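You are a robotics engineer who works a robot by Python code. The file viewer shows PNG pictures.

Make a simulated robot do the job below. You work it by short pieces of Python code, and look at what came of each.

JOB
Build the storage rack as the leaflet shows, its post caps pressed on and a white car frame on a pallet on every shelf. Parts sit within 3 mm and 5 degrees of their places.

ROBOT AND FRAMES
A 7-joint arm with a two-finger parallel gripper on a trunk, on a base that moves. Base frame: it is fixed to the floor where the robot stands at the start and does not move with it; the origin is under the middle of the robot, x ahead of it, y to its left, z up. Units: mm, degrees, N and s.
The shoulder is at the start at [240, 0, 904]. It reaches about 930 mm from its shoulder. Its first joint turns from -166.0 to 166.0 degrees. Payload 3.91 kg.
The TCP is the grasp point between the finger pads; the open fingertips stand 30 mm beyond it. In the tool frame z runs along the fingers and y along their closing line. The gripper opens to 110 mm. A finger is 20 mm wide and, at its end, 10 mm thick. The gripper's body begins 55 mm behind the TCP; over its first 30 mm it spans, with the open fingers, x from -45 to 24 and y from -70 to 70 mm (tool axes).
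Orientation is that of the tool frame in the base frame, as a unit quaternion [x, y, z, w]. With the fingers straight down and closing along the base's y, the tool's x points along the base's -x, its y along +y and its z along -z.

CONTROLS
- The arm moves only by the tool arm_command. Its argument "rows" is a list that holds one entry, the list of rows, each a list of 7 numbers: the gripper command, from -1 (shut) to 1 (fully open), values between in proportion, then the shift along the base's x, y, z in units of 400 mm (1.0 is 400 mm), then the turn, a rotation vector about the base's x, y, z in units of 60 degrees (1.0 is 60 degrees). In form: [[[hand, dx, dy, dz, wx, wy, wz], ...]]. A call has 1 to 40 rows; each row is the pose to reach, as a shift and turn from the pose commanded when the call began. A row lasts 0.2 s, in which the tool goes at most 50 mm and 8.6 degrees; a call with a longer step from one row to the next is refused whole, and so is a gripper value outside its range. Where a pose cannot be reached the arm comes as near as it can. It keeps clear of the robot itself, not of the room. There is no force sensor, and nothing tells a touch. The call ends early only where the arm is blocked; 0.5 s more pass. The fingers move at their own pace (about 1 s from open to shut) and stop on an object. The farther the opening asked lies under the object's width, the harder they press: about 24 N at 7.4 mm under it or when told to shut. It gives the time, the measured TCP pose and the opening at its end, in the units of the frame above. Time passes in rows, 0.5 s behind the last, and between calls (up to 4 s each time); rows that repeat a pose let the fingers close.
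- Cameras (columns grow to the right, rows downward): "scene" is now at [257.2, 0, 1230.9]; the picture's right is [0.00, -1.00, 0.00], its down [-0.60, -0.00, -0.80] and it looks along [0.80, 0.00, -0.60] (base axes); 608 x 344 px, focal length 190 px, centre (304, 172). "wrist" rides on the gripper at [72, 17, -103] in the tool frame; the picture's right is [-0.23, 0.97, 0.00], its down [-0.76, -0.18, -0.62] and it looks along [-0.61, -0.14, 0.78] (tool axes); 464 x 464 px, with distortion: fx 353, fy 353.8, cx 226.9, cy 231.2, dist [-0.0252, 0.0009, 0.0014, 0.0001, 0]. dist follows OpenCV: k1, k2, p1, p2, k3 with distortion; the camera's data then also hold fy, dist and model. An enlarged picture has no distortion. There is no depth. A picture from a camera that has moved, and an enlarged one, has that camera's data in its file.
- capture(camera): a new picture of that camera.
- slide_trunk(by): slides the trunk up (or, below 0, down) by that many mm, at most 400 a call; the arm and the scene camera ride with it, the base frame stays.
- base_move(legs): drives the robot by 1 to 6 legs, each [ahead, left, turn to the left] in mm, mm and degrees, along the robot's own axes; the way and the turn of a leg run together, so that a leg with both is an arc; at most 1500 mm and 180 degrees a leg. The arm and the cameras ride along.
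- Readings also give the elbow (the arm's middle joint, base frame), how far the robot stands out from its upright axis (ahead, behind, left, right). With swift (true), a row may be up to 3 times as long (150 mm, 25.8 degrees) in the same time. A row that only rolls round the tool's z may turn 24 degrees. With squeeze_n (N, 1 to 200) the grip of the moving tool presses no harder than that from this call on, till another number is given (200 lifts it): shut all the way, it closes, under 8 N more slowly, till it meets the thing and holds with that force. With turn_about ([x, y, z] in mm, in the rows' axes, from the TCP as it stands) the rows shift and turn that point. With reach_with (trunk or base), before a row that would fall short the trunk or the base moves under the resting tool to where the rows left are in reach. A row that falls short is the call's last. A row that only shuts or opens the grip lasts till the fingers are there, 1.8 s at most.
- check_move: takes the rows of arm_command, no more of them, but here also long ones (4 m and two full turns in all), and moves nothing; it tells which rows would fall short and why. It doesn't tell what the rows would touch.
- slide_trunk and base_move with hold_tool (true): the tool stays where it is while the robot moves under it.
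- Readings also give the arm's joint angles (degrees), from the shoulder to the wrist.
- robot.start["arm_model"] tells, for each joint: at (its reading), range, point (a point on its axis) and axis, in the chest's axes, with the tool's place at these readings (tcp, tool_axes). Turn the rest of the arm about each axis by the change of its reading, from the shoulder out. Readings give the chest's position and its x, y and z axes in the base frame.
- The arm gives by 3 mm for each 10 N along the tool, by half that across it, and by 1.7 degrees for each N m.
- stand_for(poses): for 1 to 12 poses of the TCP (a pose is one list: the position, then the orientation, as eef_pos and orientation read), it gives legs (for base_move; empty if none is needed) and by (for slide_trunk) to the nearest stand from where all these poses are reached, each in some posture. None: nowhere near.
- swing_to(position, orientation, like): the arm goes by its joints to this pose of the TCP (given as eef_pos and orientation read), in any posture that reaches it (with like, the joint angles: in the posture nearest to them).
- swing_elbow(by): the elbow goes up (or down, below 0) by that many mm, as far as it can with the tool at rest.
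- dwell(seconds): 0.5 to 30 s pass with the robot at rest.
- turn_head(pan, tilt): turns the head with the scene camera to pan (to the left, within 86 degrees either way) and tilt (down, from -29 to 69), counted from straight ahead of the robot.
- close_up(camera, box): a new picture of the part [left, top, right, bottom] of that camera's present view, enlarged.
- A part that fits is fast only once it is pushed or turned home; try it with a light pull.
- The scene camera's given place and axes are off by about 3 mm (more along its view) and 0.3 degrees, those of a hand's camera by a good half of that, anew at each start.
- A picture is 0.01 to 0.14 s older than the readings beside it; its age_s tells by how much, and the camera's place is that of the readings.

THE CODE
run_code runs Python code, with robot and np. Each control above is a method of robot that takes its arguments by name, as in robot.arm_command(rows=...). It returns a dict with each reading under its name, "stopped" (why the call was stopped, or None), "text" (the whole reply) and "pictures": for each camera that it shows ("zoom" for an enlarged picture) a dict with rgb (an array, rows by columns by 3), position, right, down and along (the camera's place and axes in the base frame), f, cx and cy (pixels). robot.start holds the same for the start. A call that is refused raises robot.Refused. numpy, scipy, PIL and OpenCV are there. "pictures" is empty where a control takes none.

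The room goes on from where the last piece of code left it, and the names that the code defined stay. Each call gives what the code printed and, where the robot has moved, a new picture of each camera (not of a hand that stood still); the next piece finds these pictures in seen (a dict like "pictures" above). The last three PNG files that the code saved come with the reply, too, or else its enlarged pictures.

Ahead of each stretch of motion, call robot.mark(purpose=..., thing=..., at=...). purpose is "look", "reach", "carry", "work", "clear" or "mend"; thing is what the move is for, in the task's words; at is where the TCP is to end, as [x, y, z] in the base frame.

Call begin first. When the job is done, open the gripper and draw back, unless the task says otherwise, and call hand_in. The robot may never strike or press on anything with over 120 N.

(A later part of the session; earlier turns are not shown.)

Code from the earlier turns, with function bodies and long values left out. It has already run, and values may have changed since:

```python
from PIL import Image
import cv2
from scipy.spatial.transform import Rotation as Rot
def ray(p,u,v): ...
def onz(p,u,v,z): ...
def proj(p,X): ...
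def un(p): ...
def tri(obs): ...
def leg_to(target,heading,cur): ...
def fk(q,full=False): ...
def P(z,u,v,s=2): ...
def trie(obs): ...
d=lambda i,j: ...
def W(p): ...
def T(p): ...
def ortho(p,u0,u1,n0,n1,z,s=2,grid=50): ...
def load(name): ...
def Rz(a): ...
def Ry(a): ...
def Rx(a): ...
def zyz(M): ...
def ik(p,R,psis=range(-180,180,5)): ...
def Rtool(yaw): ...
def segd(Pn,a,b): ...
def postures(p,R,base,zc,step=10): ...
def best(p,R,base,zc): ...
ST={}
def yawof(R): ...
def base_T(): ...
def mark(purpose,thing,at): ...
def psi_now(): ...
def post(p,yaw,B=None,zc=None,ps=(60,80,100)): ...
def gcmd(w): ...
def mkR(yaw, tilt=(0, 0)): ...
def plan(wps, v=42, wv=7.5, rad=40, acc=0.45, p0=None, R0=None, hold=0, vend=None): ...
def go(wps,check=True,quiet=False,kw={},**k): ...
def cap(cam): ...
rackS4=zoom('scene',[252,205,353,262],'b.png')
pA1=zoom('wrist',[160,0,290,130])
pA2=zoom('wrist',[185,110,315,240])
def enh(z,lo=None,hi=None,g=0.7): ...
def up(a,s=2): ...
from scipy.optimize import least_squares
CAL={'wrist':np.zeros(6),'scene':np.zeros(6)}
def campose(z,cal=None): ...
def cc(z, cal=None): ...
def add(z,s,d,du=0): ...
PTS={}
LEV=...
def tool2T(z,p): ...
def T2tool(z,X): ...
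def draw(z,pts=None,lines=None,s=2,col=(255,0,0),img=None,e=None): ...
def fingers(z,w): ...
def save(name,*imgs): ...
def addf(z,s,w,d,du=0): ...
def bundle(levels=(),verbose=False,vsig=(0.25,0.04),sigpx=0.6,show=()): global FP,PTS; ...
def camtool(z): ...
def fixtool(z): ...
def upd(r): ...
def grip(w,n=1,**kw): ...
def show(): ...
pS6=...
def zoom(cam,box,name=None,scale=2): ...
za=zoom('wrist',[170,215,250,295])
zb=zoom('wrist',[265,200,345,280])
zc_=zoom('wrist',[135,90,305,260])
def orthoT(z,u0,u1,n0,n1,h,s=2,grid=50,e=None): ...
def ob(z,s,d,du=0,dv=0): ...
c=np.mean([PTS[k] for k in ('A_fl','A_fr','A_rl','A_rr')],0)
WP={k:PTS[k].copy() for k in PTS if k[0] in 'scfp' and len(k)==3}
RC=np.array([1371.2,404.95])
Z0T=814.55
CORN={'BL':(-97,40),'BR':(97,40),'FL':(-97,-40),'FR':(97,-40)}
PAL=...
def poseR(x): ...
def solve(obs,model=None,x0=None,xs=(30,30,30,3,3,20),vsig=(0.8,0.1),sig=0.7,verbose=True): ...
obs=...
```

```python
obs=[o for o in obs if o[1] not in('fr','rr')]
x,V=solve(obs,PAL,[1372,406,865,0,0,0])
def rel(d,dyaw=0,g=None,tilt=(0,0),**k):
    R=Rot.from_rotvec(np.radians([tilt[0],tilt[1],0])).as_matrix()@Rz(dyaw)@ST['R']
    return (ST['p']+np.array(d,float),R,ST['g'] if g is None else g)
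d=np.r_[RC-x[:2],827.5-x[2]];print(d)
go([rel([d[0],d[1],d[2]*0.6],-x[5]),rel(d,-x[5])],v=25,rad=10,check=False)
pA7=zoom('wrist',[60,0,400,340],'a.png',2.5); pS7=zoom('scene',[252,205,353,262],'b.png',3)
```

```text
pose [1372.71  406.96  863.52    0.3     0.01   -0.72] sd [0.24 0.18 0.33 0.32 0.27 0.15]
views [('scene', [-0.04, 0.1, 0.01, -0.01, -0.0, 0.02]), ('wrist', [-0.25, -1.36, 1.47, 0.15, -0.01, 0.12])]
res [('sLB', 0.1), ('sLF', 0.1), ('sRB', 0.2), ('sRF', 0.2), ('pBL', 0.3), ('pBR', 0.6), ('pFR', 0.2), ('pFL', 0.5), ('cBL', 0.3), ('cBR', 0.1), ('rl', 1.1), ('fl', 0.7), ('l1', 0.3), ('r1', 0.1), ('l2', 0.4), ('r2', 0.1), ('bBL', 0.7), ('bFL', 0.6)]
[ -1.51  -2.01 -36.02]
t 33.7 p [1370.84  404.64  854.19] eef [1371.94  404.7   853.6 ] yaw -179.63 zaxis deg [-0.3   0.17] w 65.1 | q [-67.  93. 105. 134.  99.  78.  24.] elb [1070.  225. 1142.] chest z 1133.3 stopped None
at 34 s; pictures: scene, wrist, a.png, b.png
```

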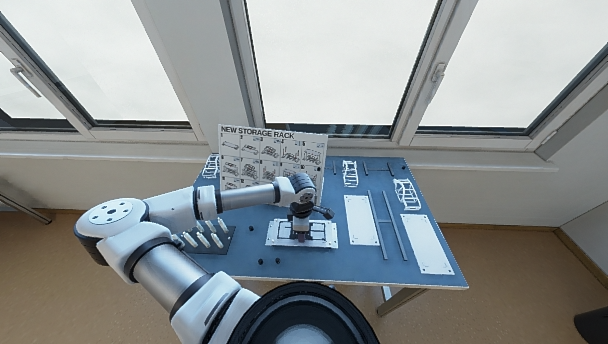

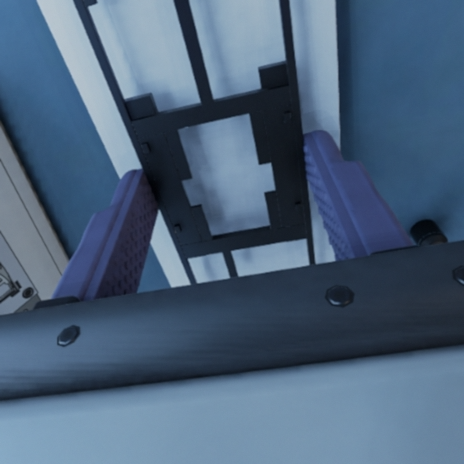

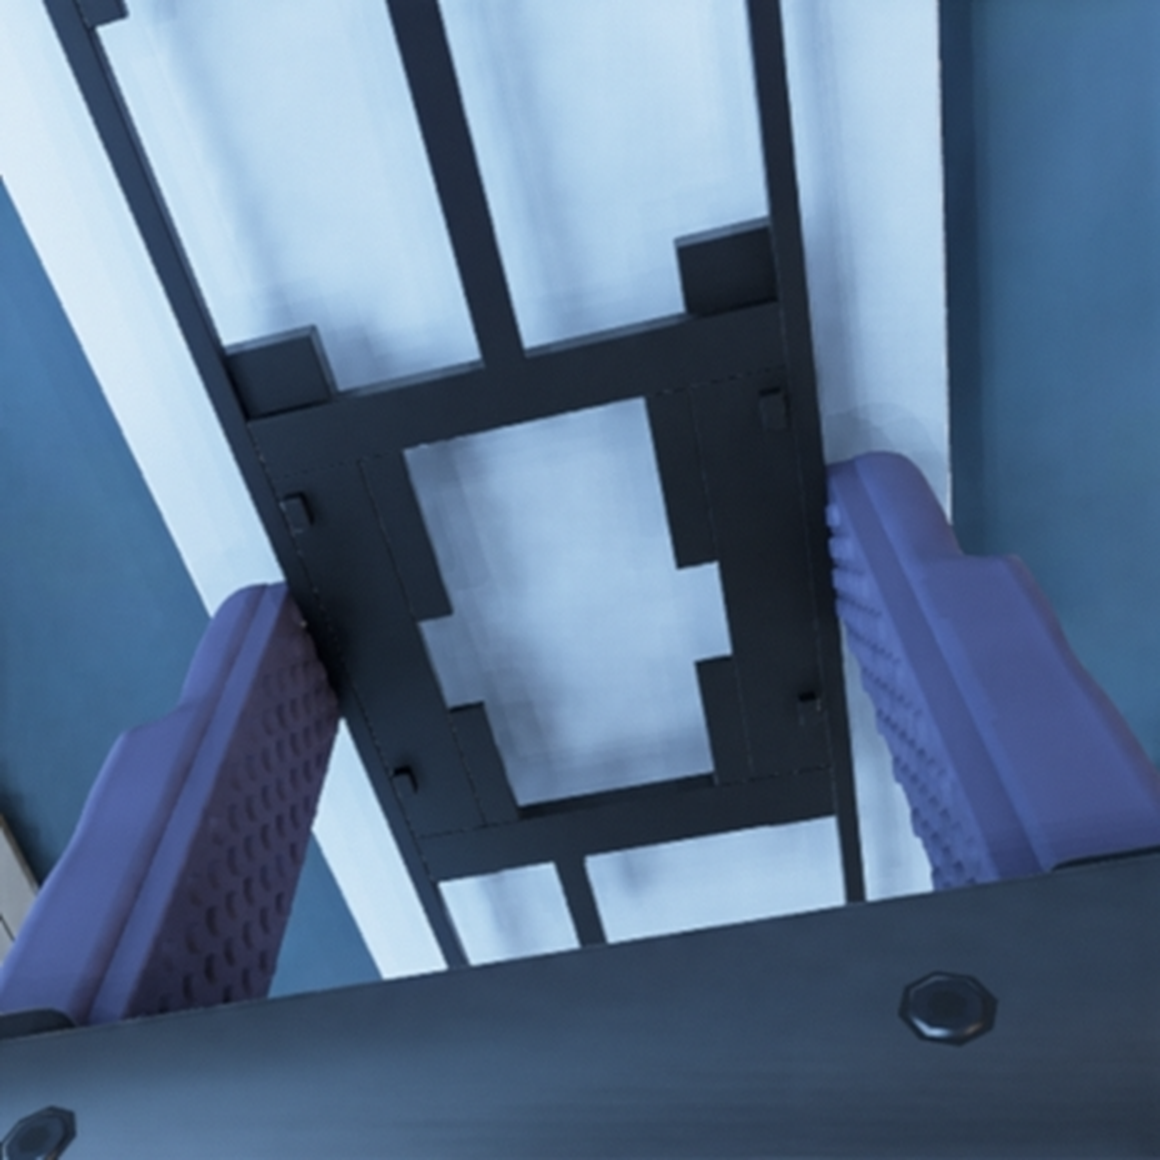

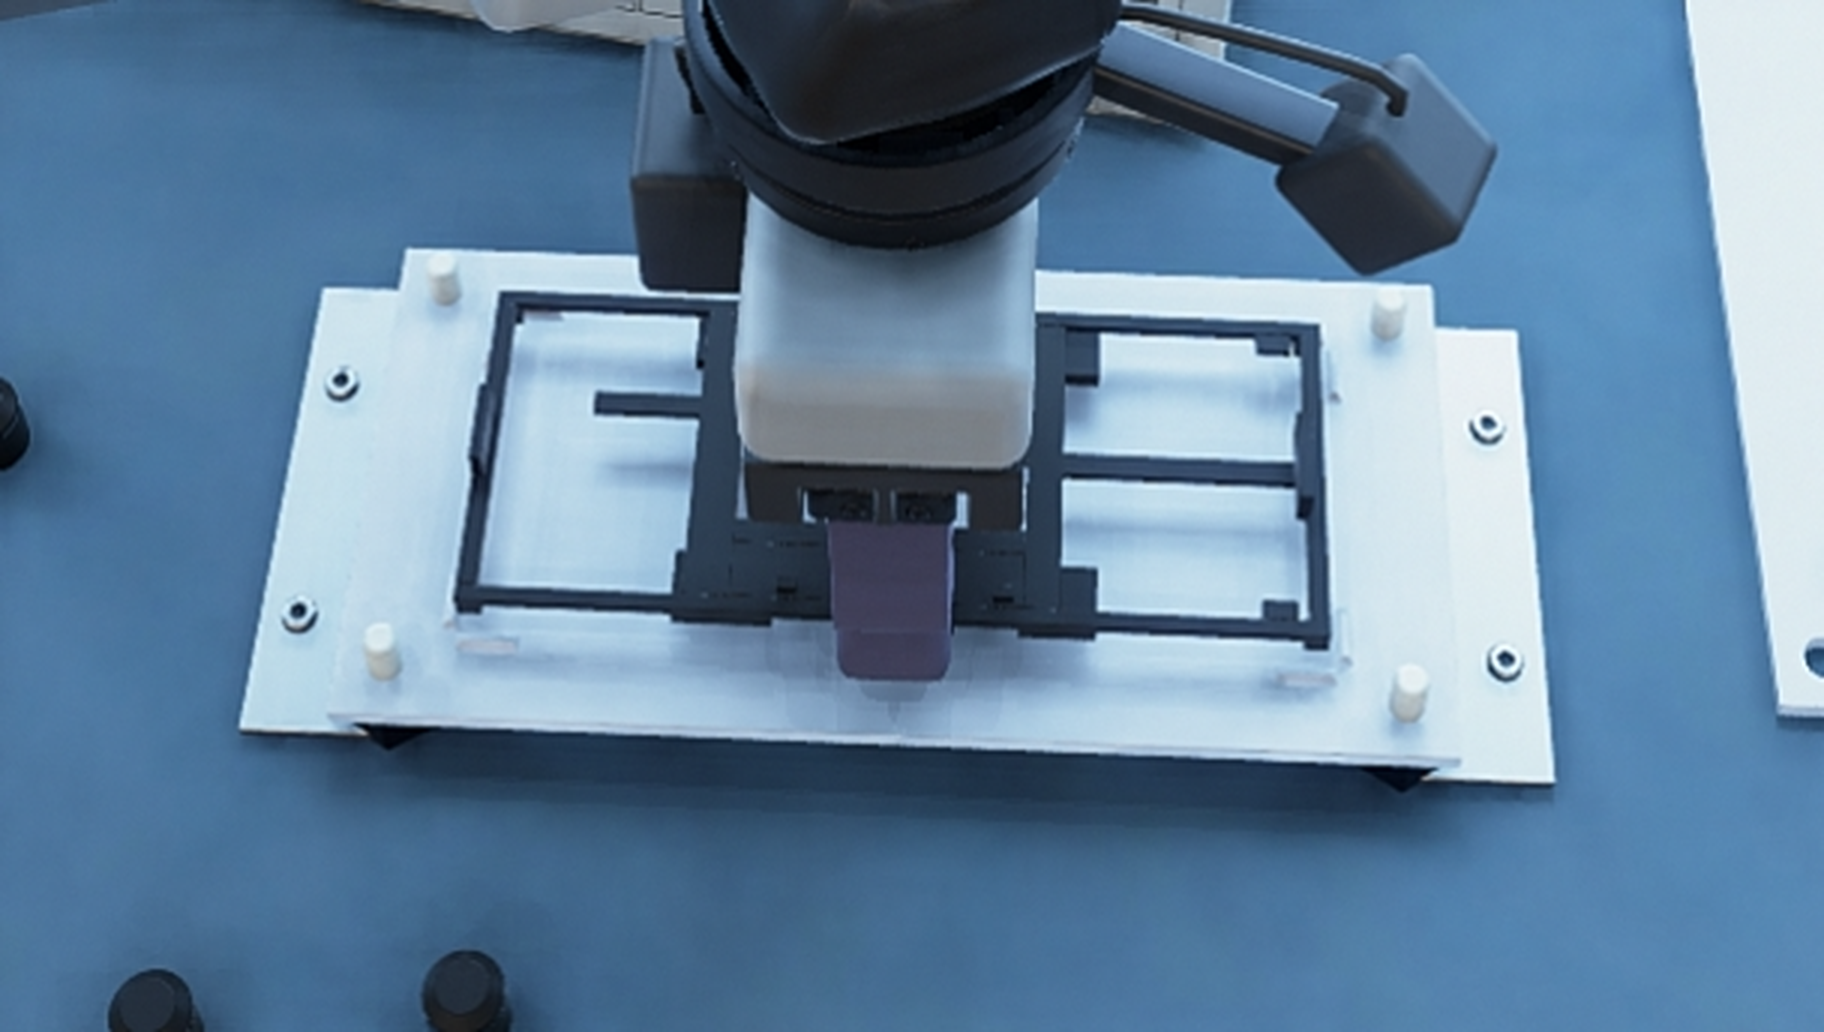

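```python
def rect(c,a,b,z,yaw=0): return np.array([np.r_[c[:2],0]+Rz(yaw)@[x*a,y*b,0]+[0,0,z] for x,y in [(1,1),(1,-1),(-1,-1),(-1,1),(1,1)]])
def circ(c,r,n=24): t=np.linspace(0,2*np.pi,n+1); return np.array(c,float)+np.c_[r*np.cos(t),r*np.sin(t),0*t]
def dens(l,n=12): l=np.array(l,float); return np.vstack([l[i]+(l[i+1]-l[i])*t for i in range(len(l)-1) for t in np.linspace(0,1,n)])
L=[rect(RC,82.55,32.7,827),rect(RC,107,50,Z0T)]+[circ(WP['p'+k],2.5) for k in CORN]
save('a.png',draw(pS7,lines=L,s=3,pts=[WP[k] for k in ('sLB','sLF','sRB','sRF')]))
save('b.png',draw(pA7,lines=L,s=2.5))
```

```text
at 34 s; pictures: a.png, b.png
```

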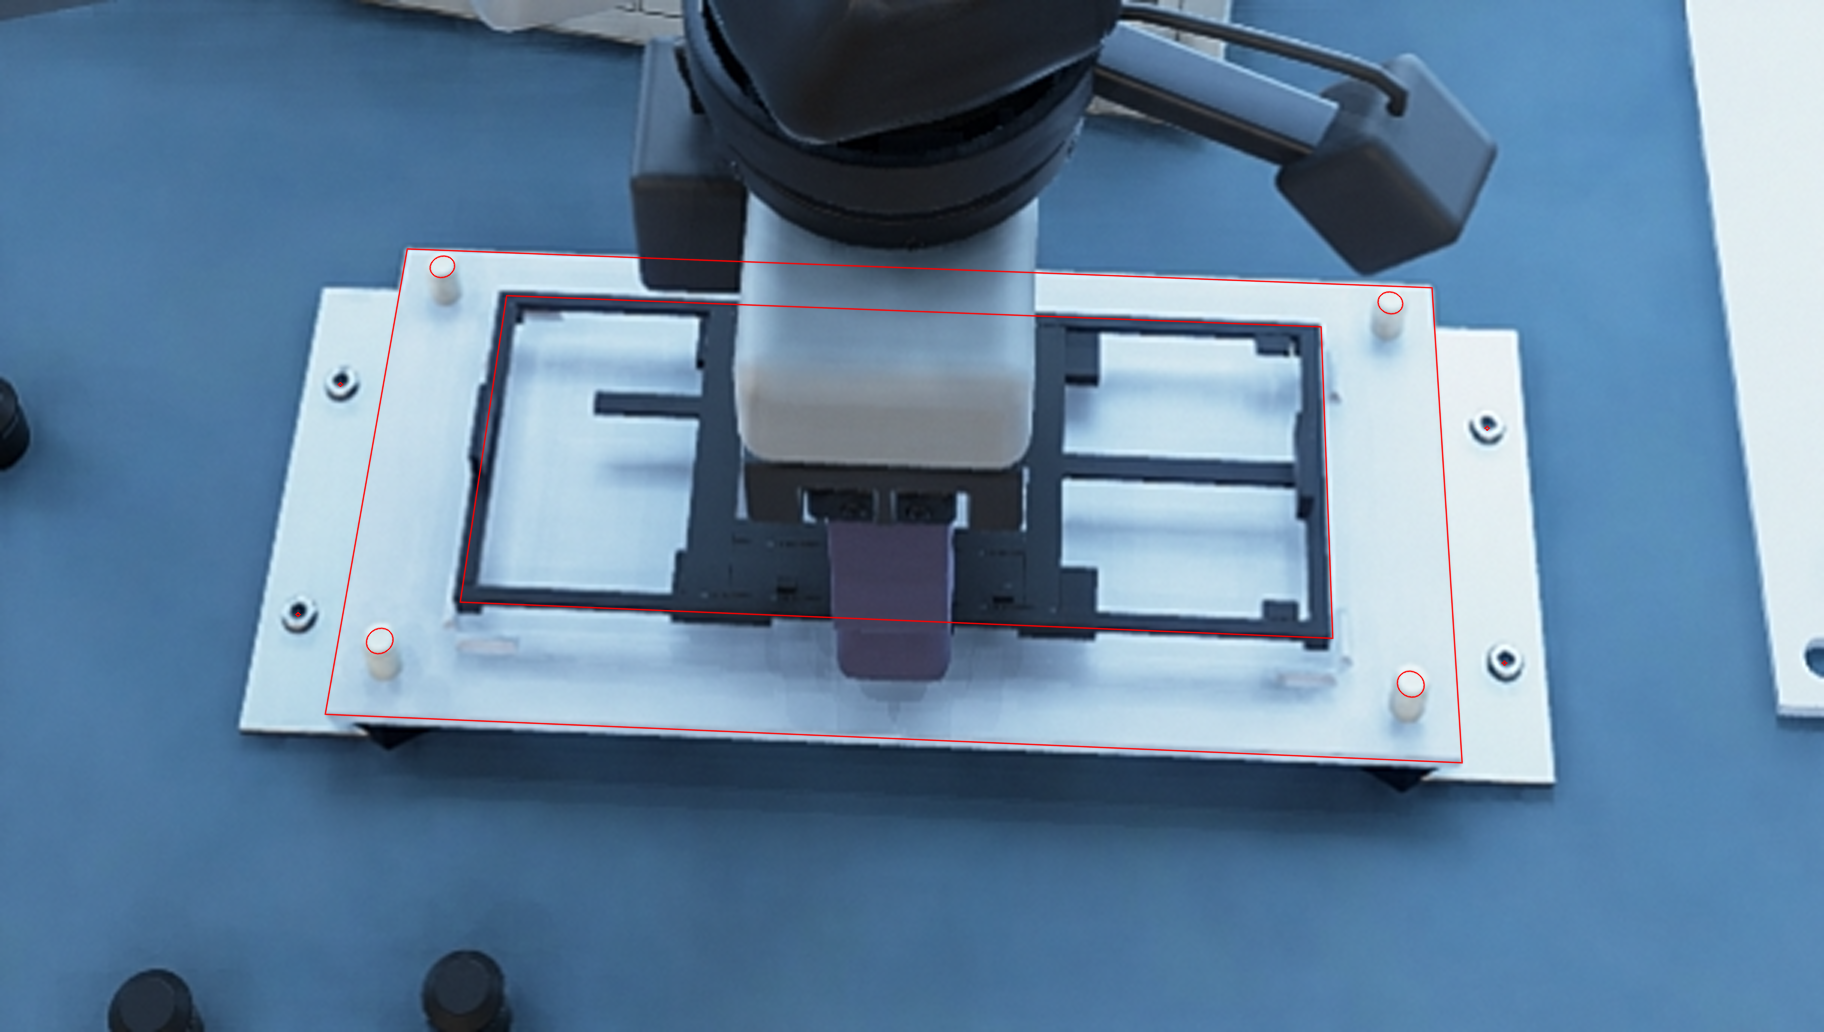

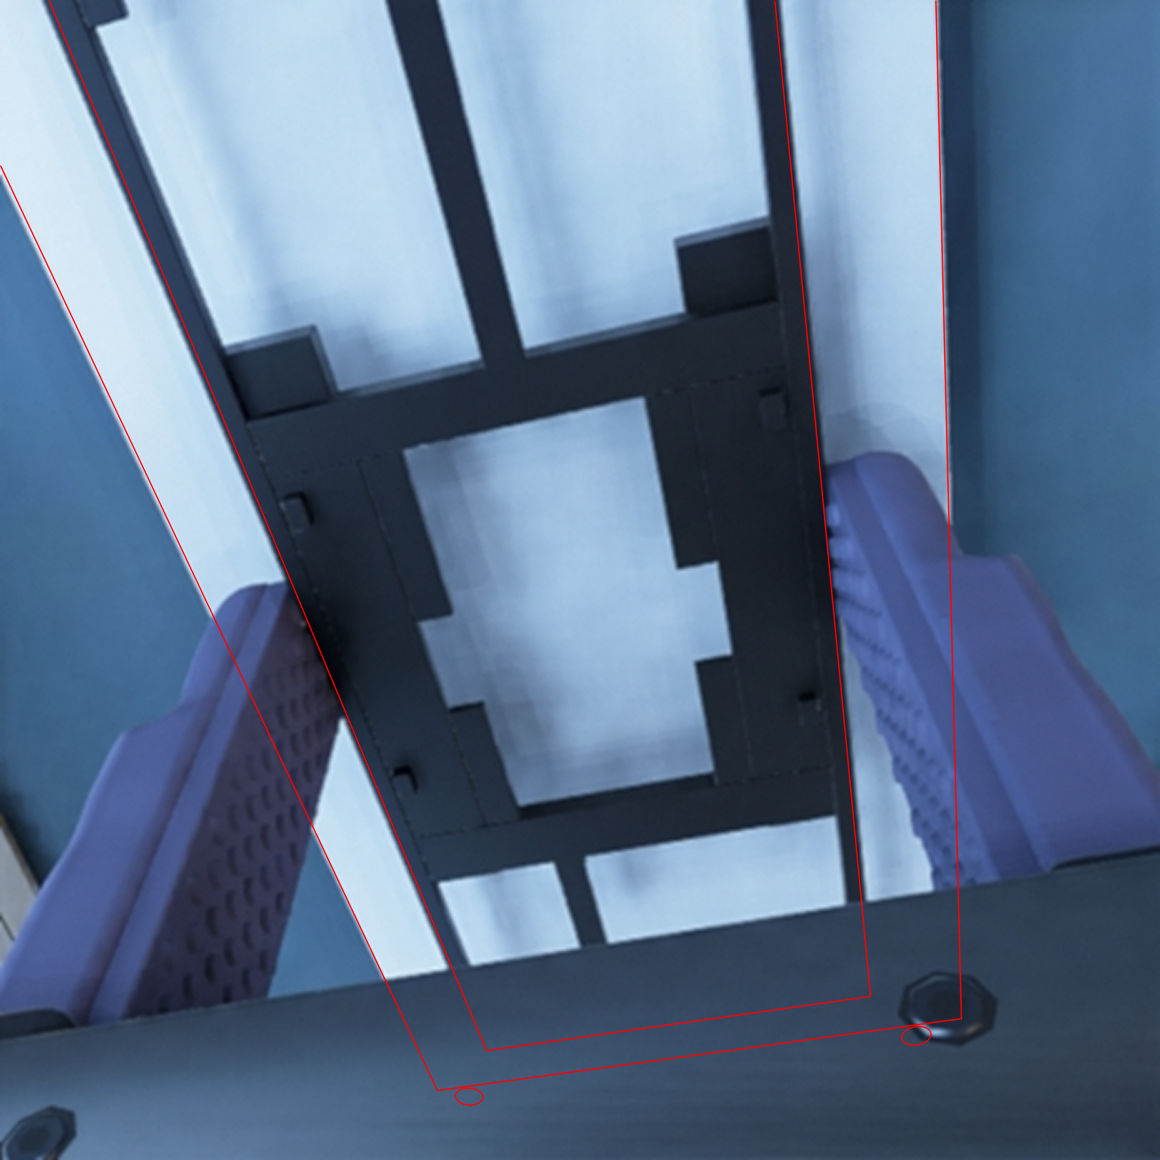

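```python
go([rel([0.7,-0.1,-3]),rel([0.7,-0.1,-7.0])],v=10,rad=2,check=False)
mark('clear','first pallet',ST['p'])
grip(90)
pS8=zoom('scene',[252,205,353,262])
L=[rect(RC,82.55,32.7,820.4),rect(RC,107,50,Z0T)]
save('a.png',draw(pS8,lines=L,s=3))
carS=zoom('scene',[355,165,456,222],'b.png',3)
```

```text
t 34.6 p [1371.82  405.22  847.16] eef [1372.11  404.81  847.  ] yaw -179.70 zaxis deg [-0.18  0.25] w 65.1 | q [-66.  92. 106. 134. 100.  77.  24.] elb [1069.  227. 1139.] chest z 1133.3 stopped None
grip 90 -> 90.2 None
at 35 s; pictures: scene, wrist, a.png, b.png
```

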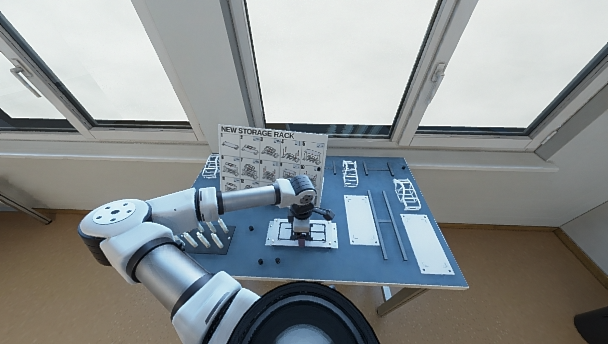

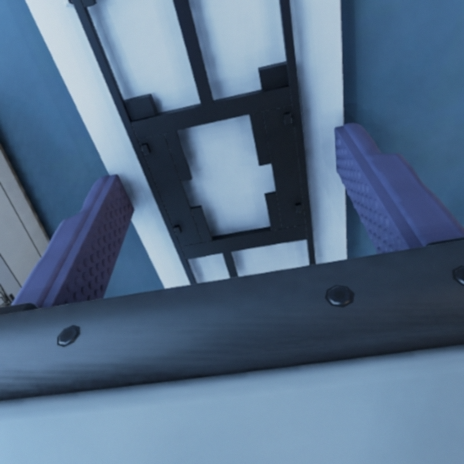

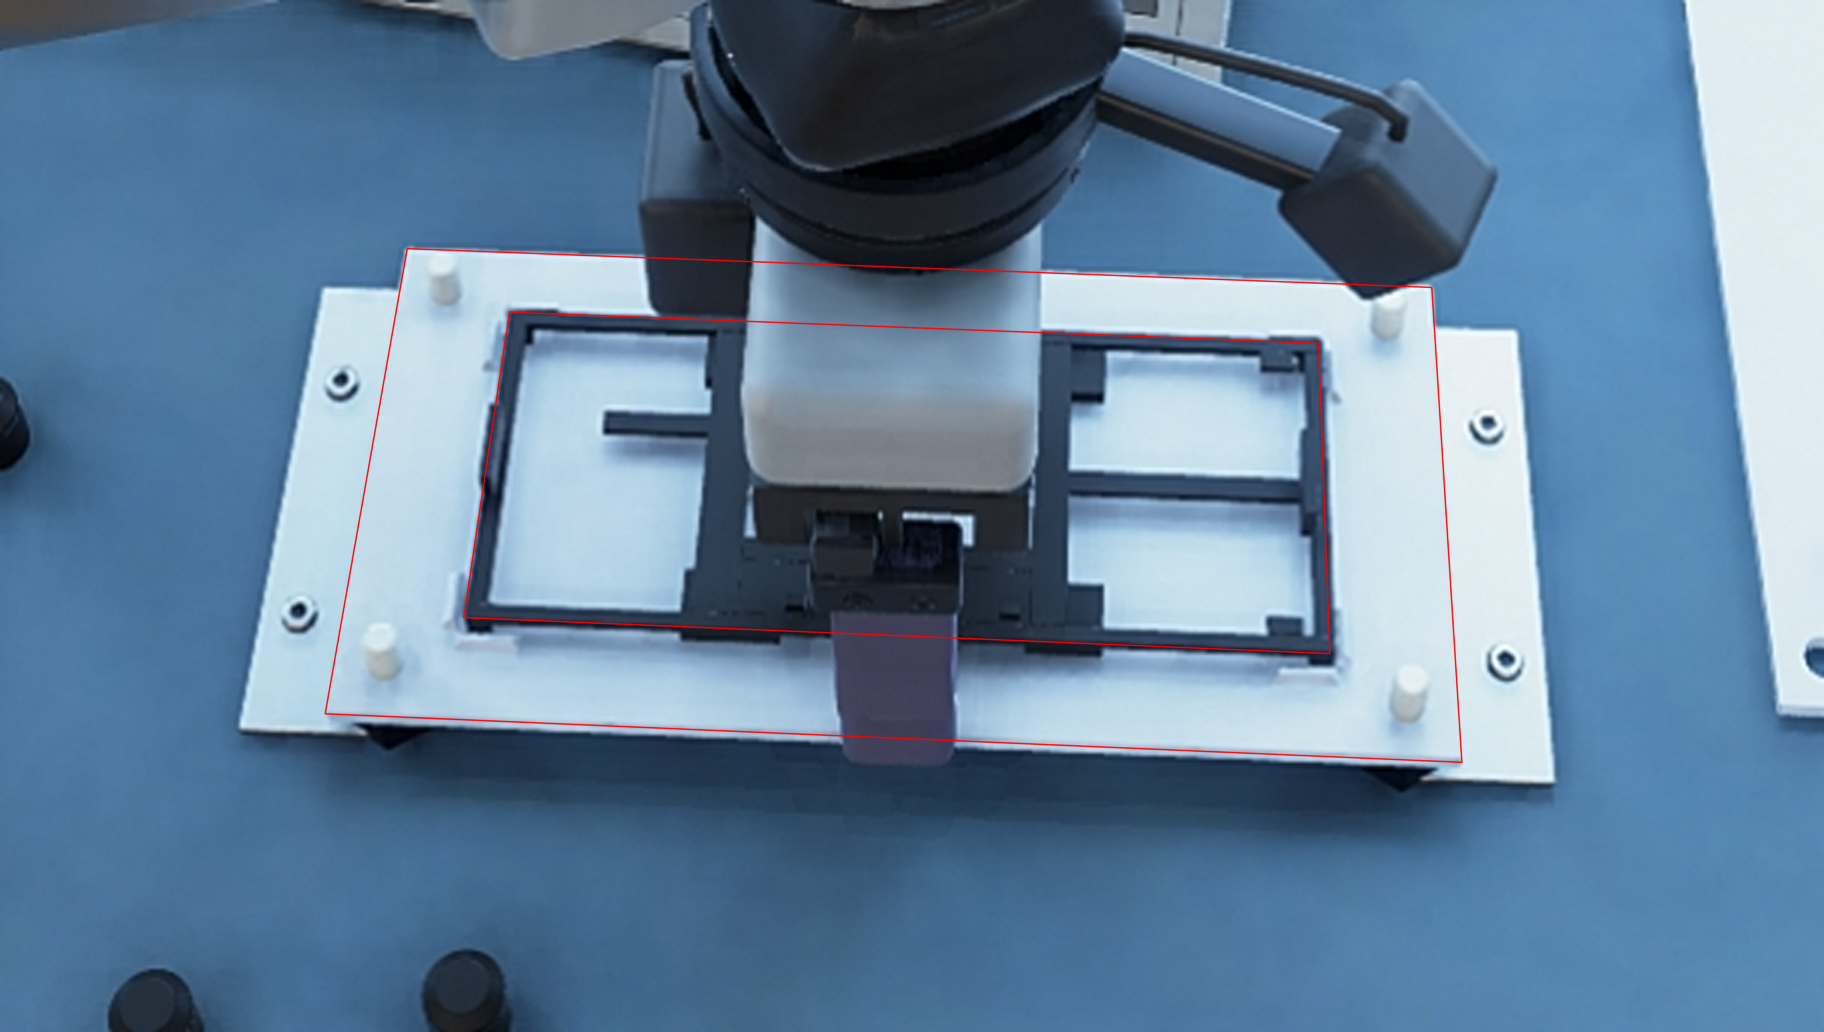

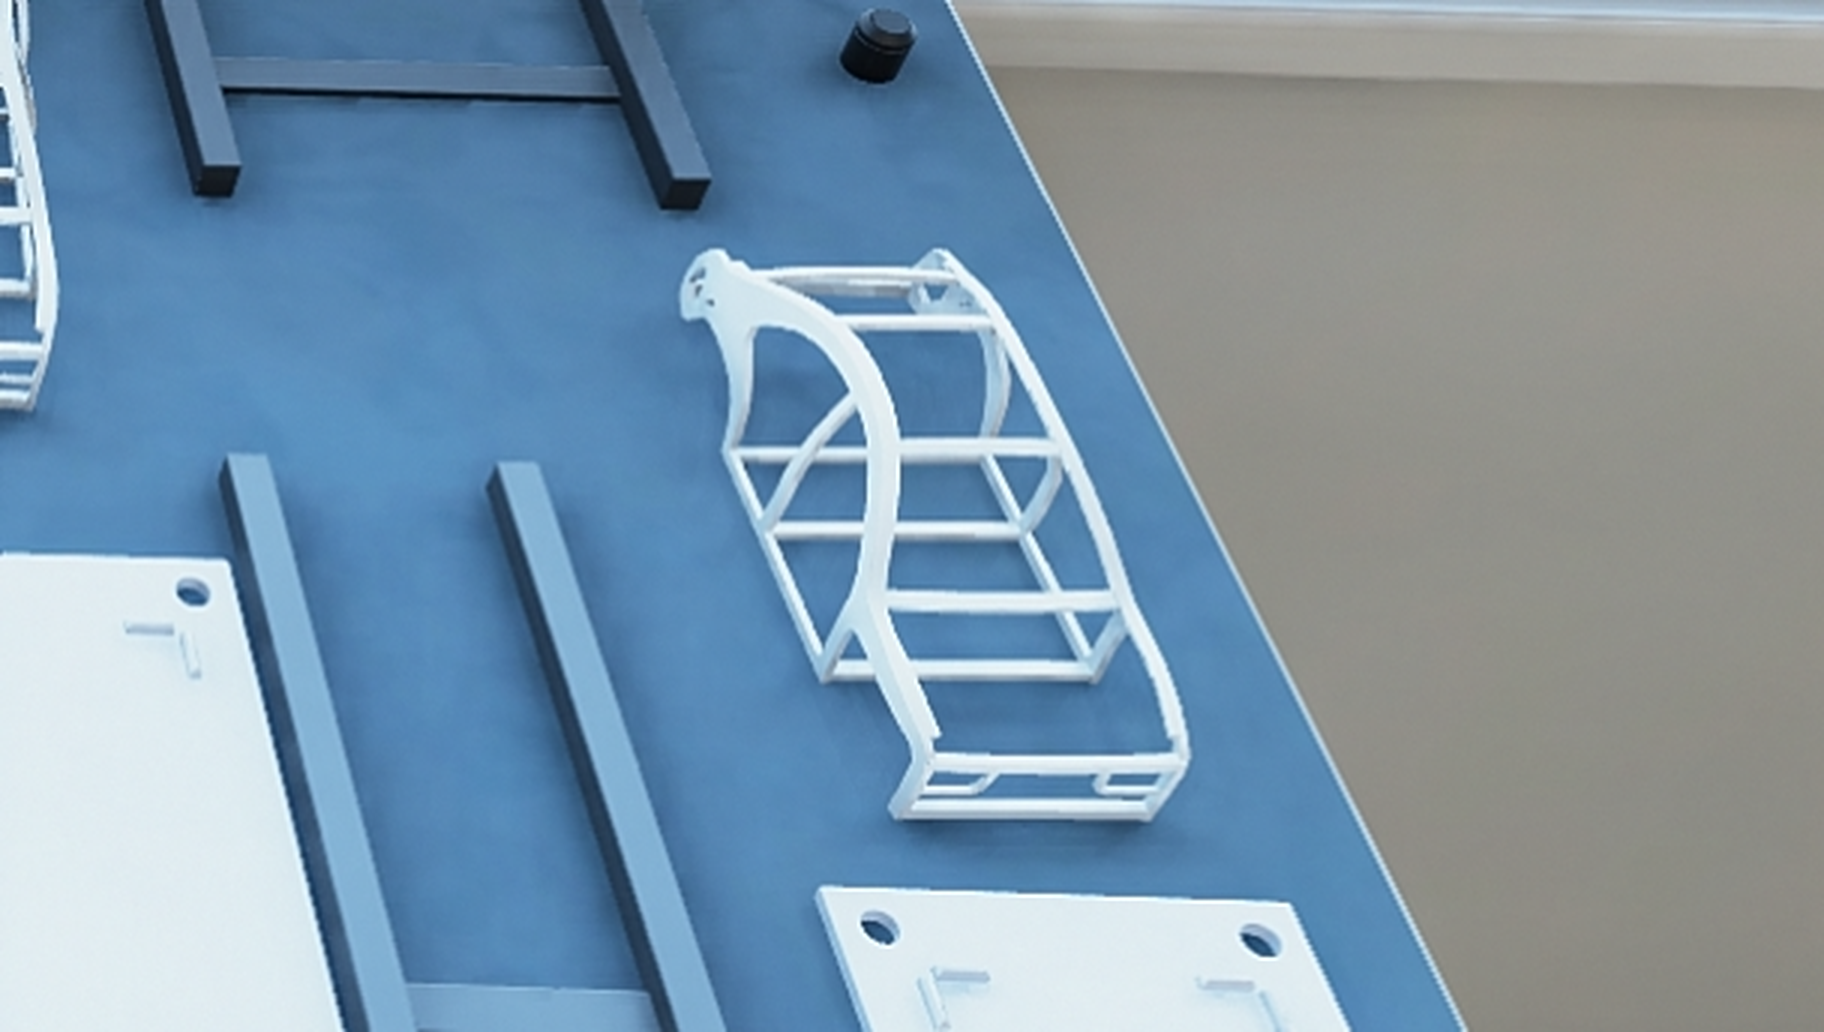

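```python
def at(z,s,u,v,h,du=0): return onz(cc(z),(u-du+0.5)/s-0.5,(v+0.5)/s-0.5,h)
carS0=load('015_zoom');carS0['cam']='scene'
def tr(*o): 
    X,e=trie([(cc(z),(u+0.5)/s-0.5,(v+0.5)/s-0.5) for z,s,u,v in o]); return X,e.max().round(1)
for nm,a_,b_ in [('floorFL',(826,676),(852,518)),('floorFR',(1095,675),(1049,517)),('floorRL',(730,452),(762,386)),('noseL',(897,812),(913,601)),('noseR',(1148,814),(1104,601)),('tailL',(690,290),(726,282)),('roofF',(980,445),(970,343))]:
    print(nm,tr((carS,3,*a_),(carS0,2,*b_)))
post((1797,600,850),90,ps=(70,90,110))
```

```text
floorFL (array([1772.12,  561.58,  801.09]), np.float64(0.1))
floorFR (array([1833.79,  564.84,  800.72]), np.float64(0.1))
floorRL (array([1770.01,  628.79,  800.27]), np.float64(0.1))
noseL (array([1777.26,  526.57,  798.99]), np.float64(0.2))
noseR (array([1831.25,  526.42,  801.51]), np.float64(0.1))
tailL (array([1768.1 ,  670.54,  812.89]), np.float64(0.2))
roofF (array([1802.51,  595.98,  843.62]), np.float64(0.3))
(1797, 600, 850) 90 psi ok [40] [170]
     70 [  15.   93.  111.   54. -105.  -75.  -64.] clr 170 elb [1498.  414. 1139.]
     70 [ 15.  93. 111.  54.  75.  75. 116.] clr 170 elb [1498.  414. 1139.]
     90 [ 13.  84.  93.  54. -87. -84. -65.] clr 147 elb [1489.  415. 1094.]
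     90 [ 13.  84.  93.  54.  93.  84. 115.] clr 147 elb [1489.  415. 1094.]
     110 [ 14.  75.  75.  54. -69. -93. -63.] clr 135 elb [1492.  406. 1049.]
     110 [ 14.  75.  75.  54. 111.  93. 117.] clr 135 elb [1492.  406. 1049.]
at 35 s; pictures: none, as the robot has not moved
```

```python
mark('reach','first car frame',[1801,565,935])
go([rel([0,0,70]),((1600,450,950),135,90),((1801,565,935),91,90)],rad=[55,120])
cA=zoom('wrist',[90,0,380,290],'a.png',2.5)
```

```text
check: every row is in reach
t 39.2 p [1799.74  564.54  937.21] eef [1799.79  564.35  935.7 ] yaw 91.13 zaxis deg [0.1  0.02] w 90.2 | q [  9.  93.  93.  66.  86.  88. 107.] elb [1469.  422. 1153.] chest z 1133.7 stopped None
at 39 s; pictures: scene, wrist, a.png
```

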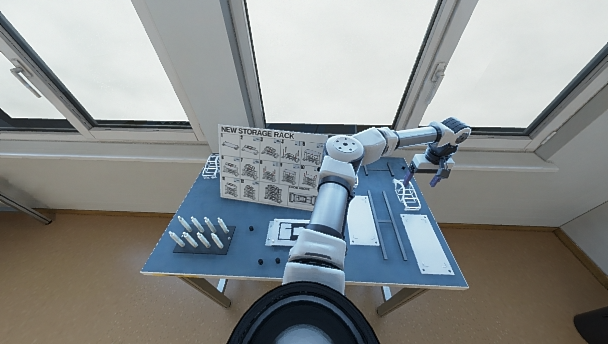

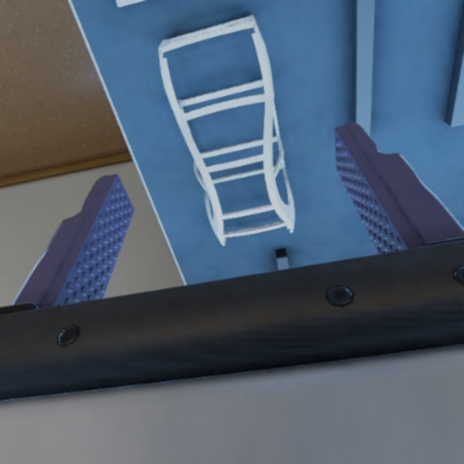

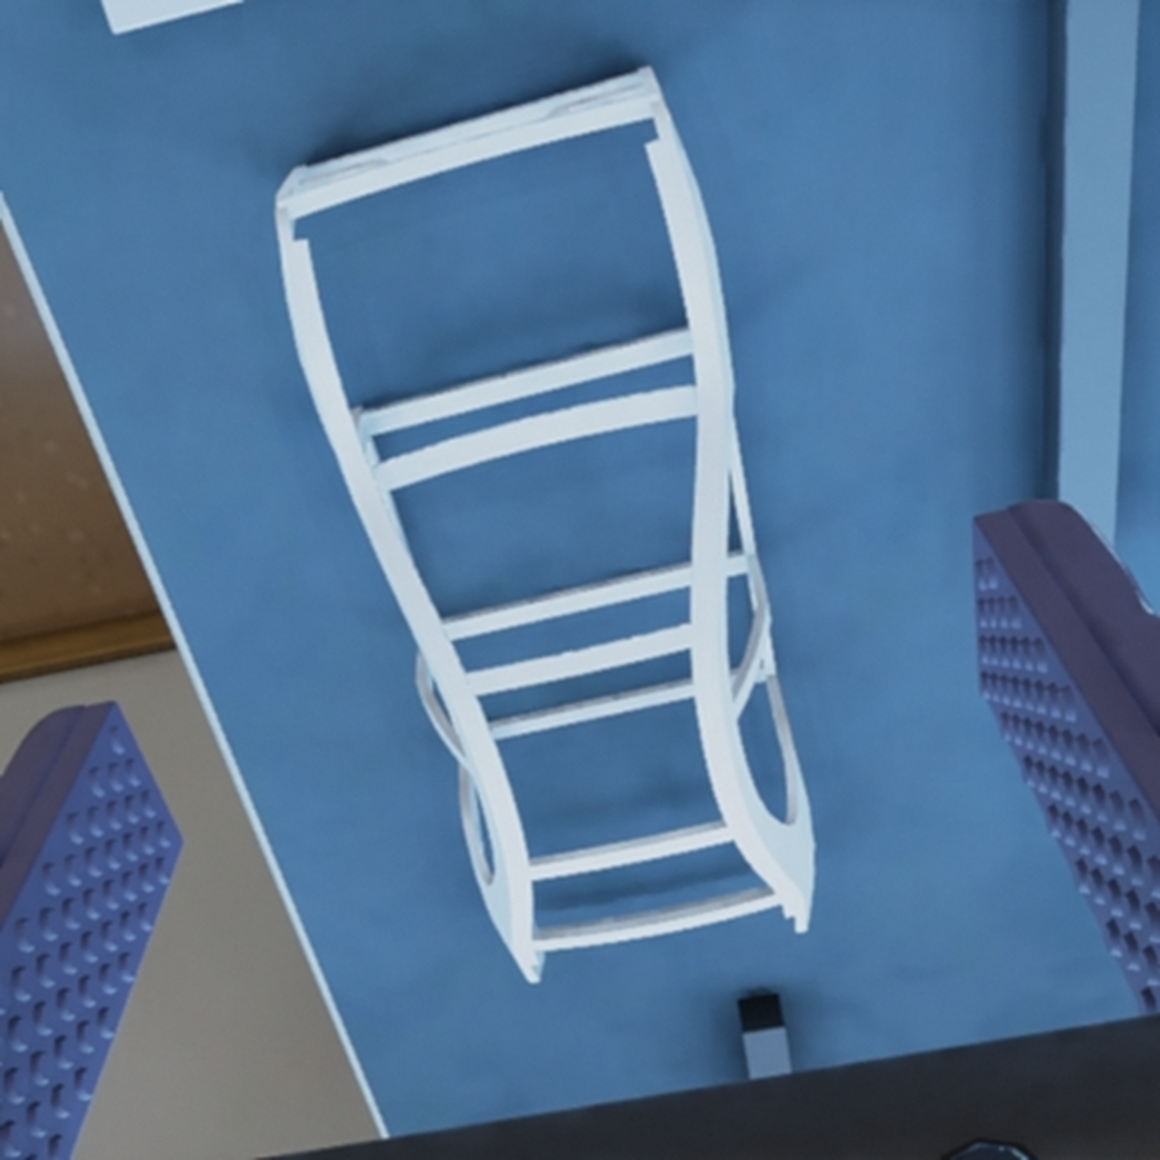

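```python
cA1=zoom('wrist',[150,5,290,145]); cA2=zoom('wrist',[175,115,315,255]); cS1=zoom('scene',[355,165,456,222])
save('a.png',up(enh(cA1,90,235,1.6)),up(enh(cA2,90,235,1.6)))
lfz=load('011_zoom')
src=np.float32([[621,412],[937,447],[924,577],[612,541]]); src=(src+0.5)/2-0.5
s=7; dst=np.float32([[-97,-40],[97,-40],[97,40],[-97,40]])*s+[125*s,55*s]
H=cv2.getPerspectiveTransform(src,np.float32(dst)); img=cv2.warpPerspective(lfz['rgb'],H,(250*s,110*s),flags=cv2.INTER_CUBIC)
for x_ in range(-100,101,10):
    cv2.putText(img,str(x_),((125+x_)*s-10,14),0,0.45,(255,0,0),1)
    for y_ in range(-40,41,10): cv2.drawMarker(img,((125+x_)*s,(55+y_)*s),(255,0,0),0,6,1)
save('b.png',img)
save('c.png',orthoT(pA1,900,980,555,645,805.46,10,5,e=(10,90)),orthoT(pA2,900,980,460,550,805.46,10,5,e=(10,90)))
```

```text
at 39 s; pictures: a.png, b.png, c.png
```

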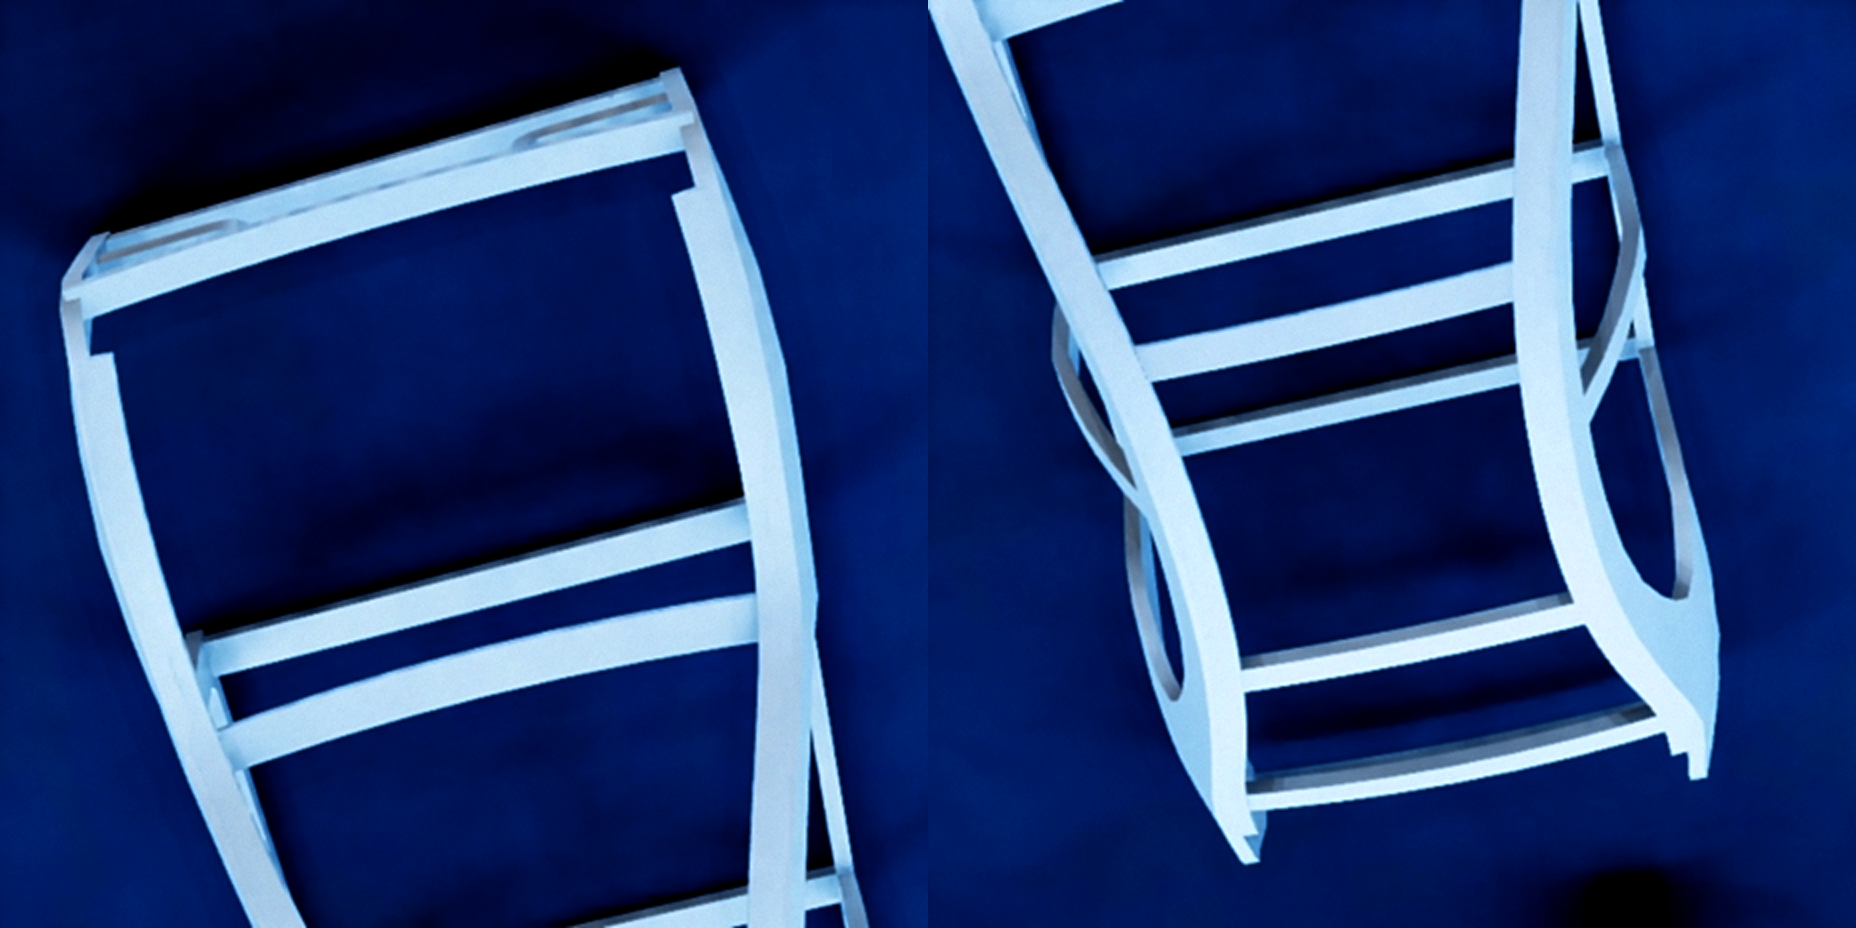

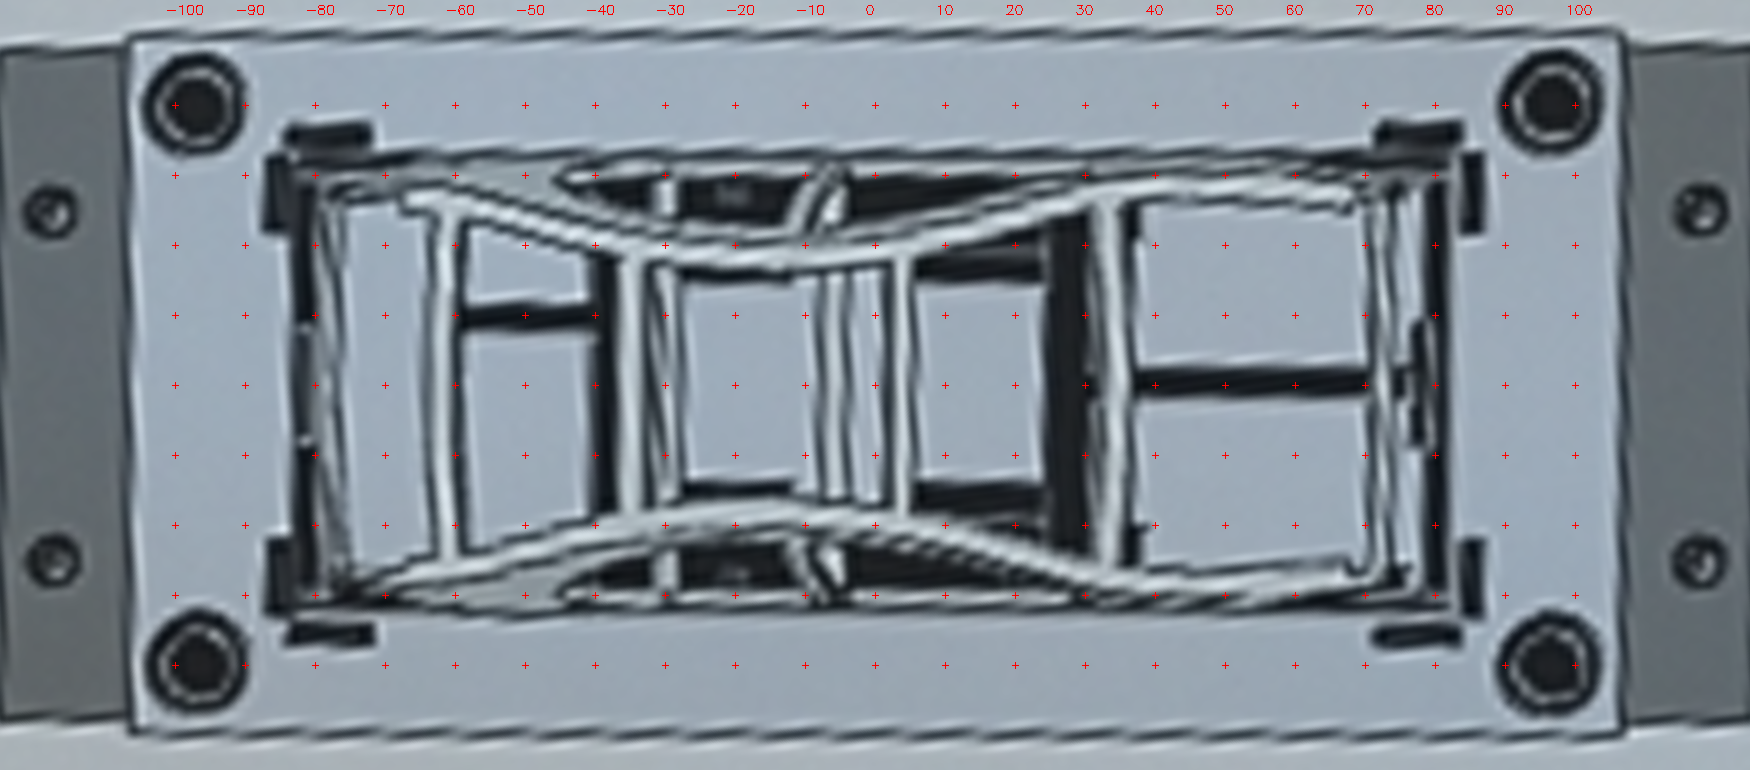

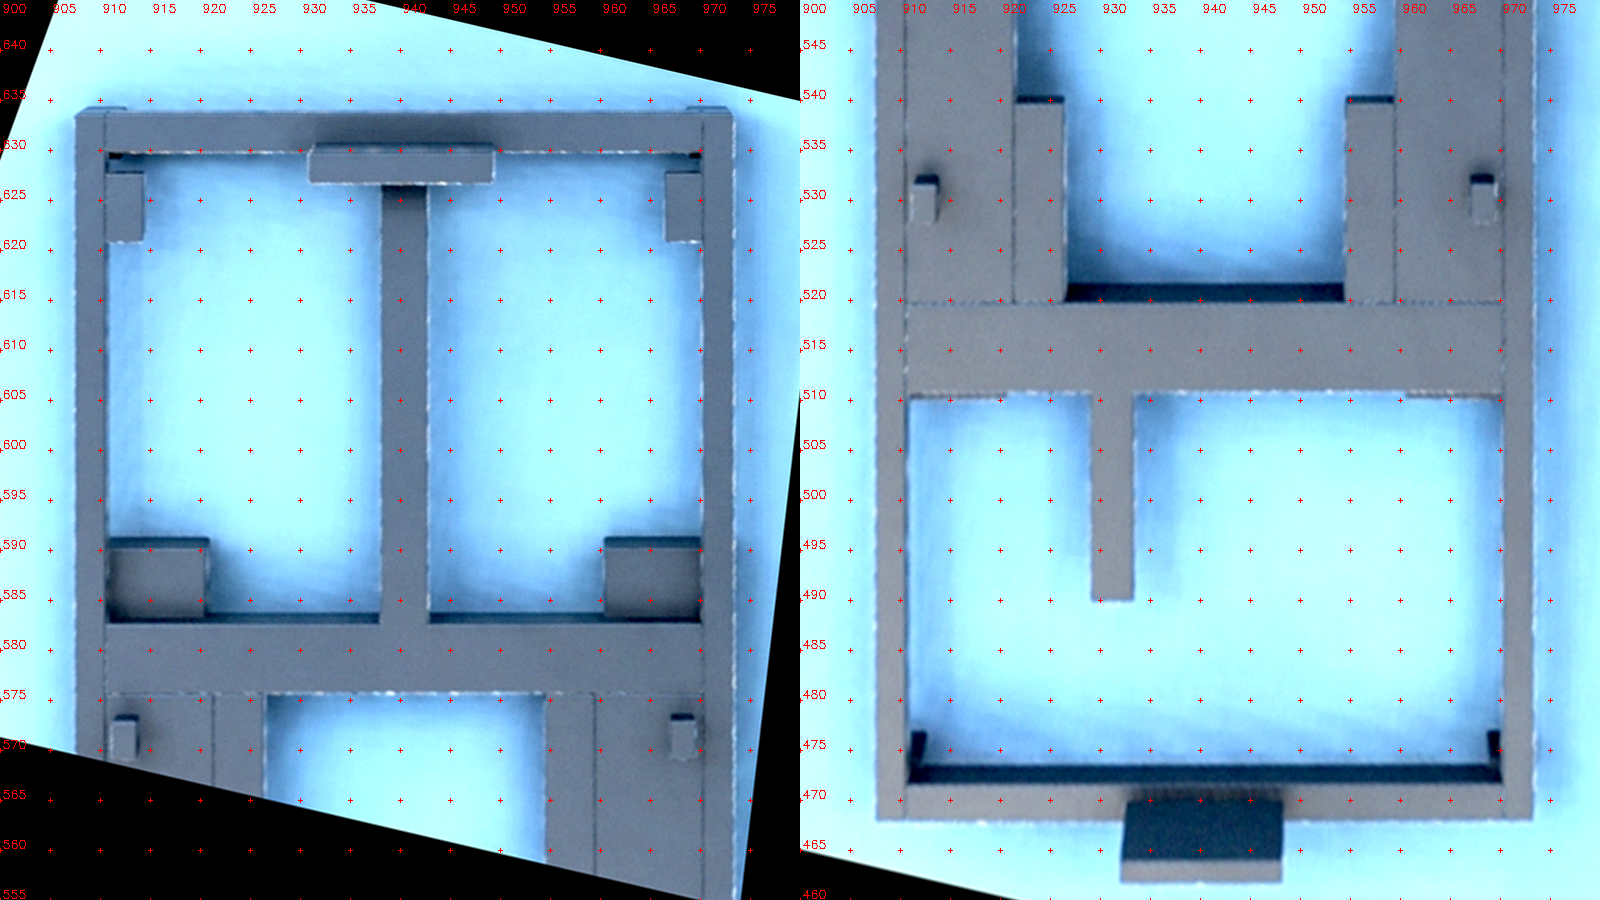

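```python
save('a.png',orthoT(cA1,1760,1845,515,610,801.8,10,5,e=(90,235,1.6)),orthoT(cA2,1760,1845,590,685,801.8,10,5,e=(90,235,1.6)))
save('b.png',up(enh(cS1,120,255,1.6)[70:290,210:420],5))
save('c.png',up(enh(carS0,120,255,1.6)[110:320,340:590],5))
```

```text
at 39 s; pictures: a.png, b.png, c.png
```

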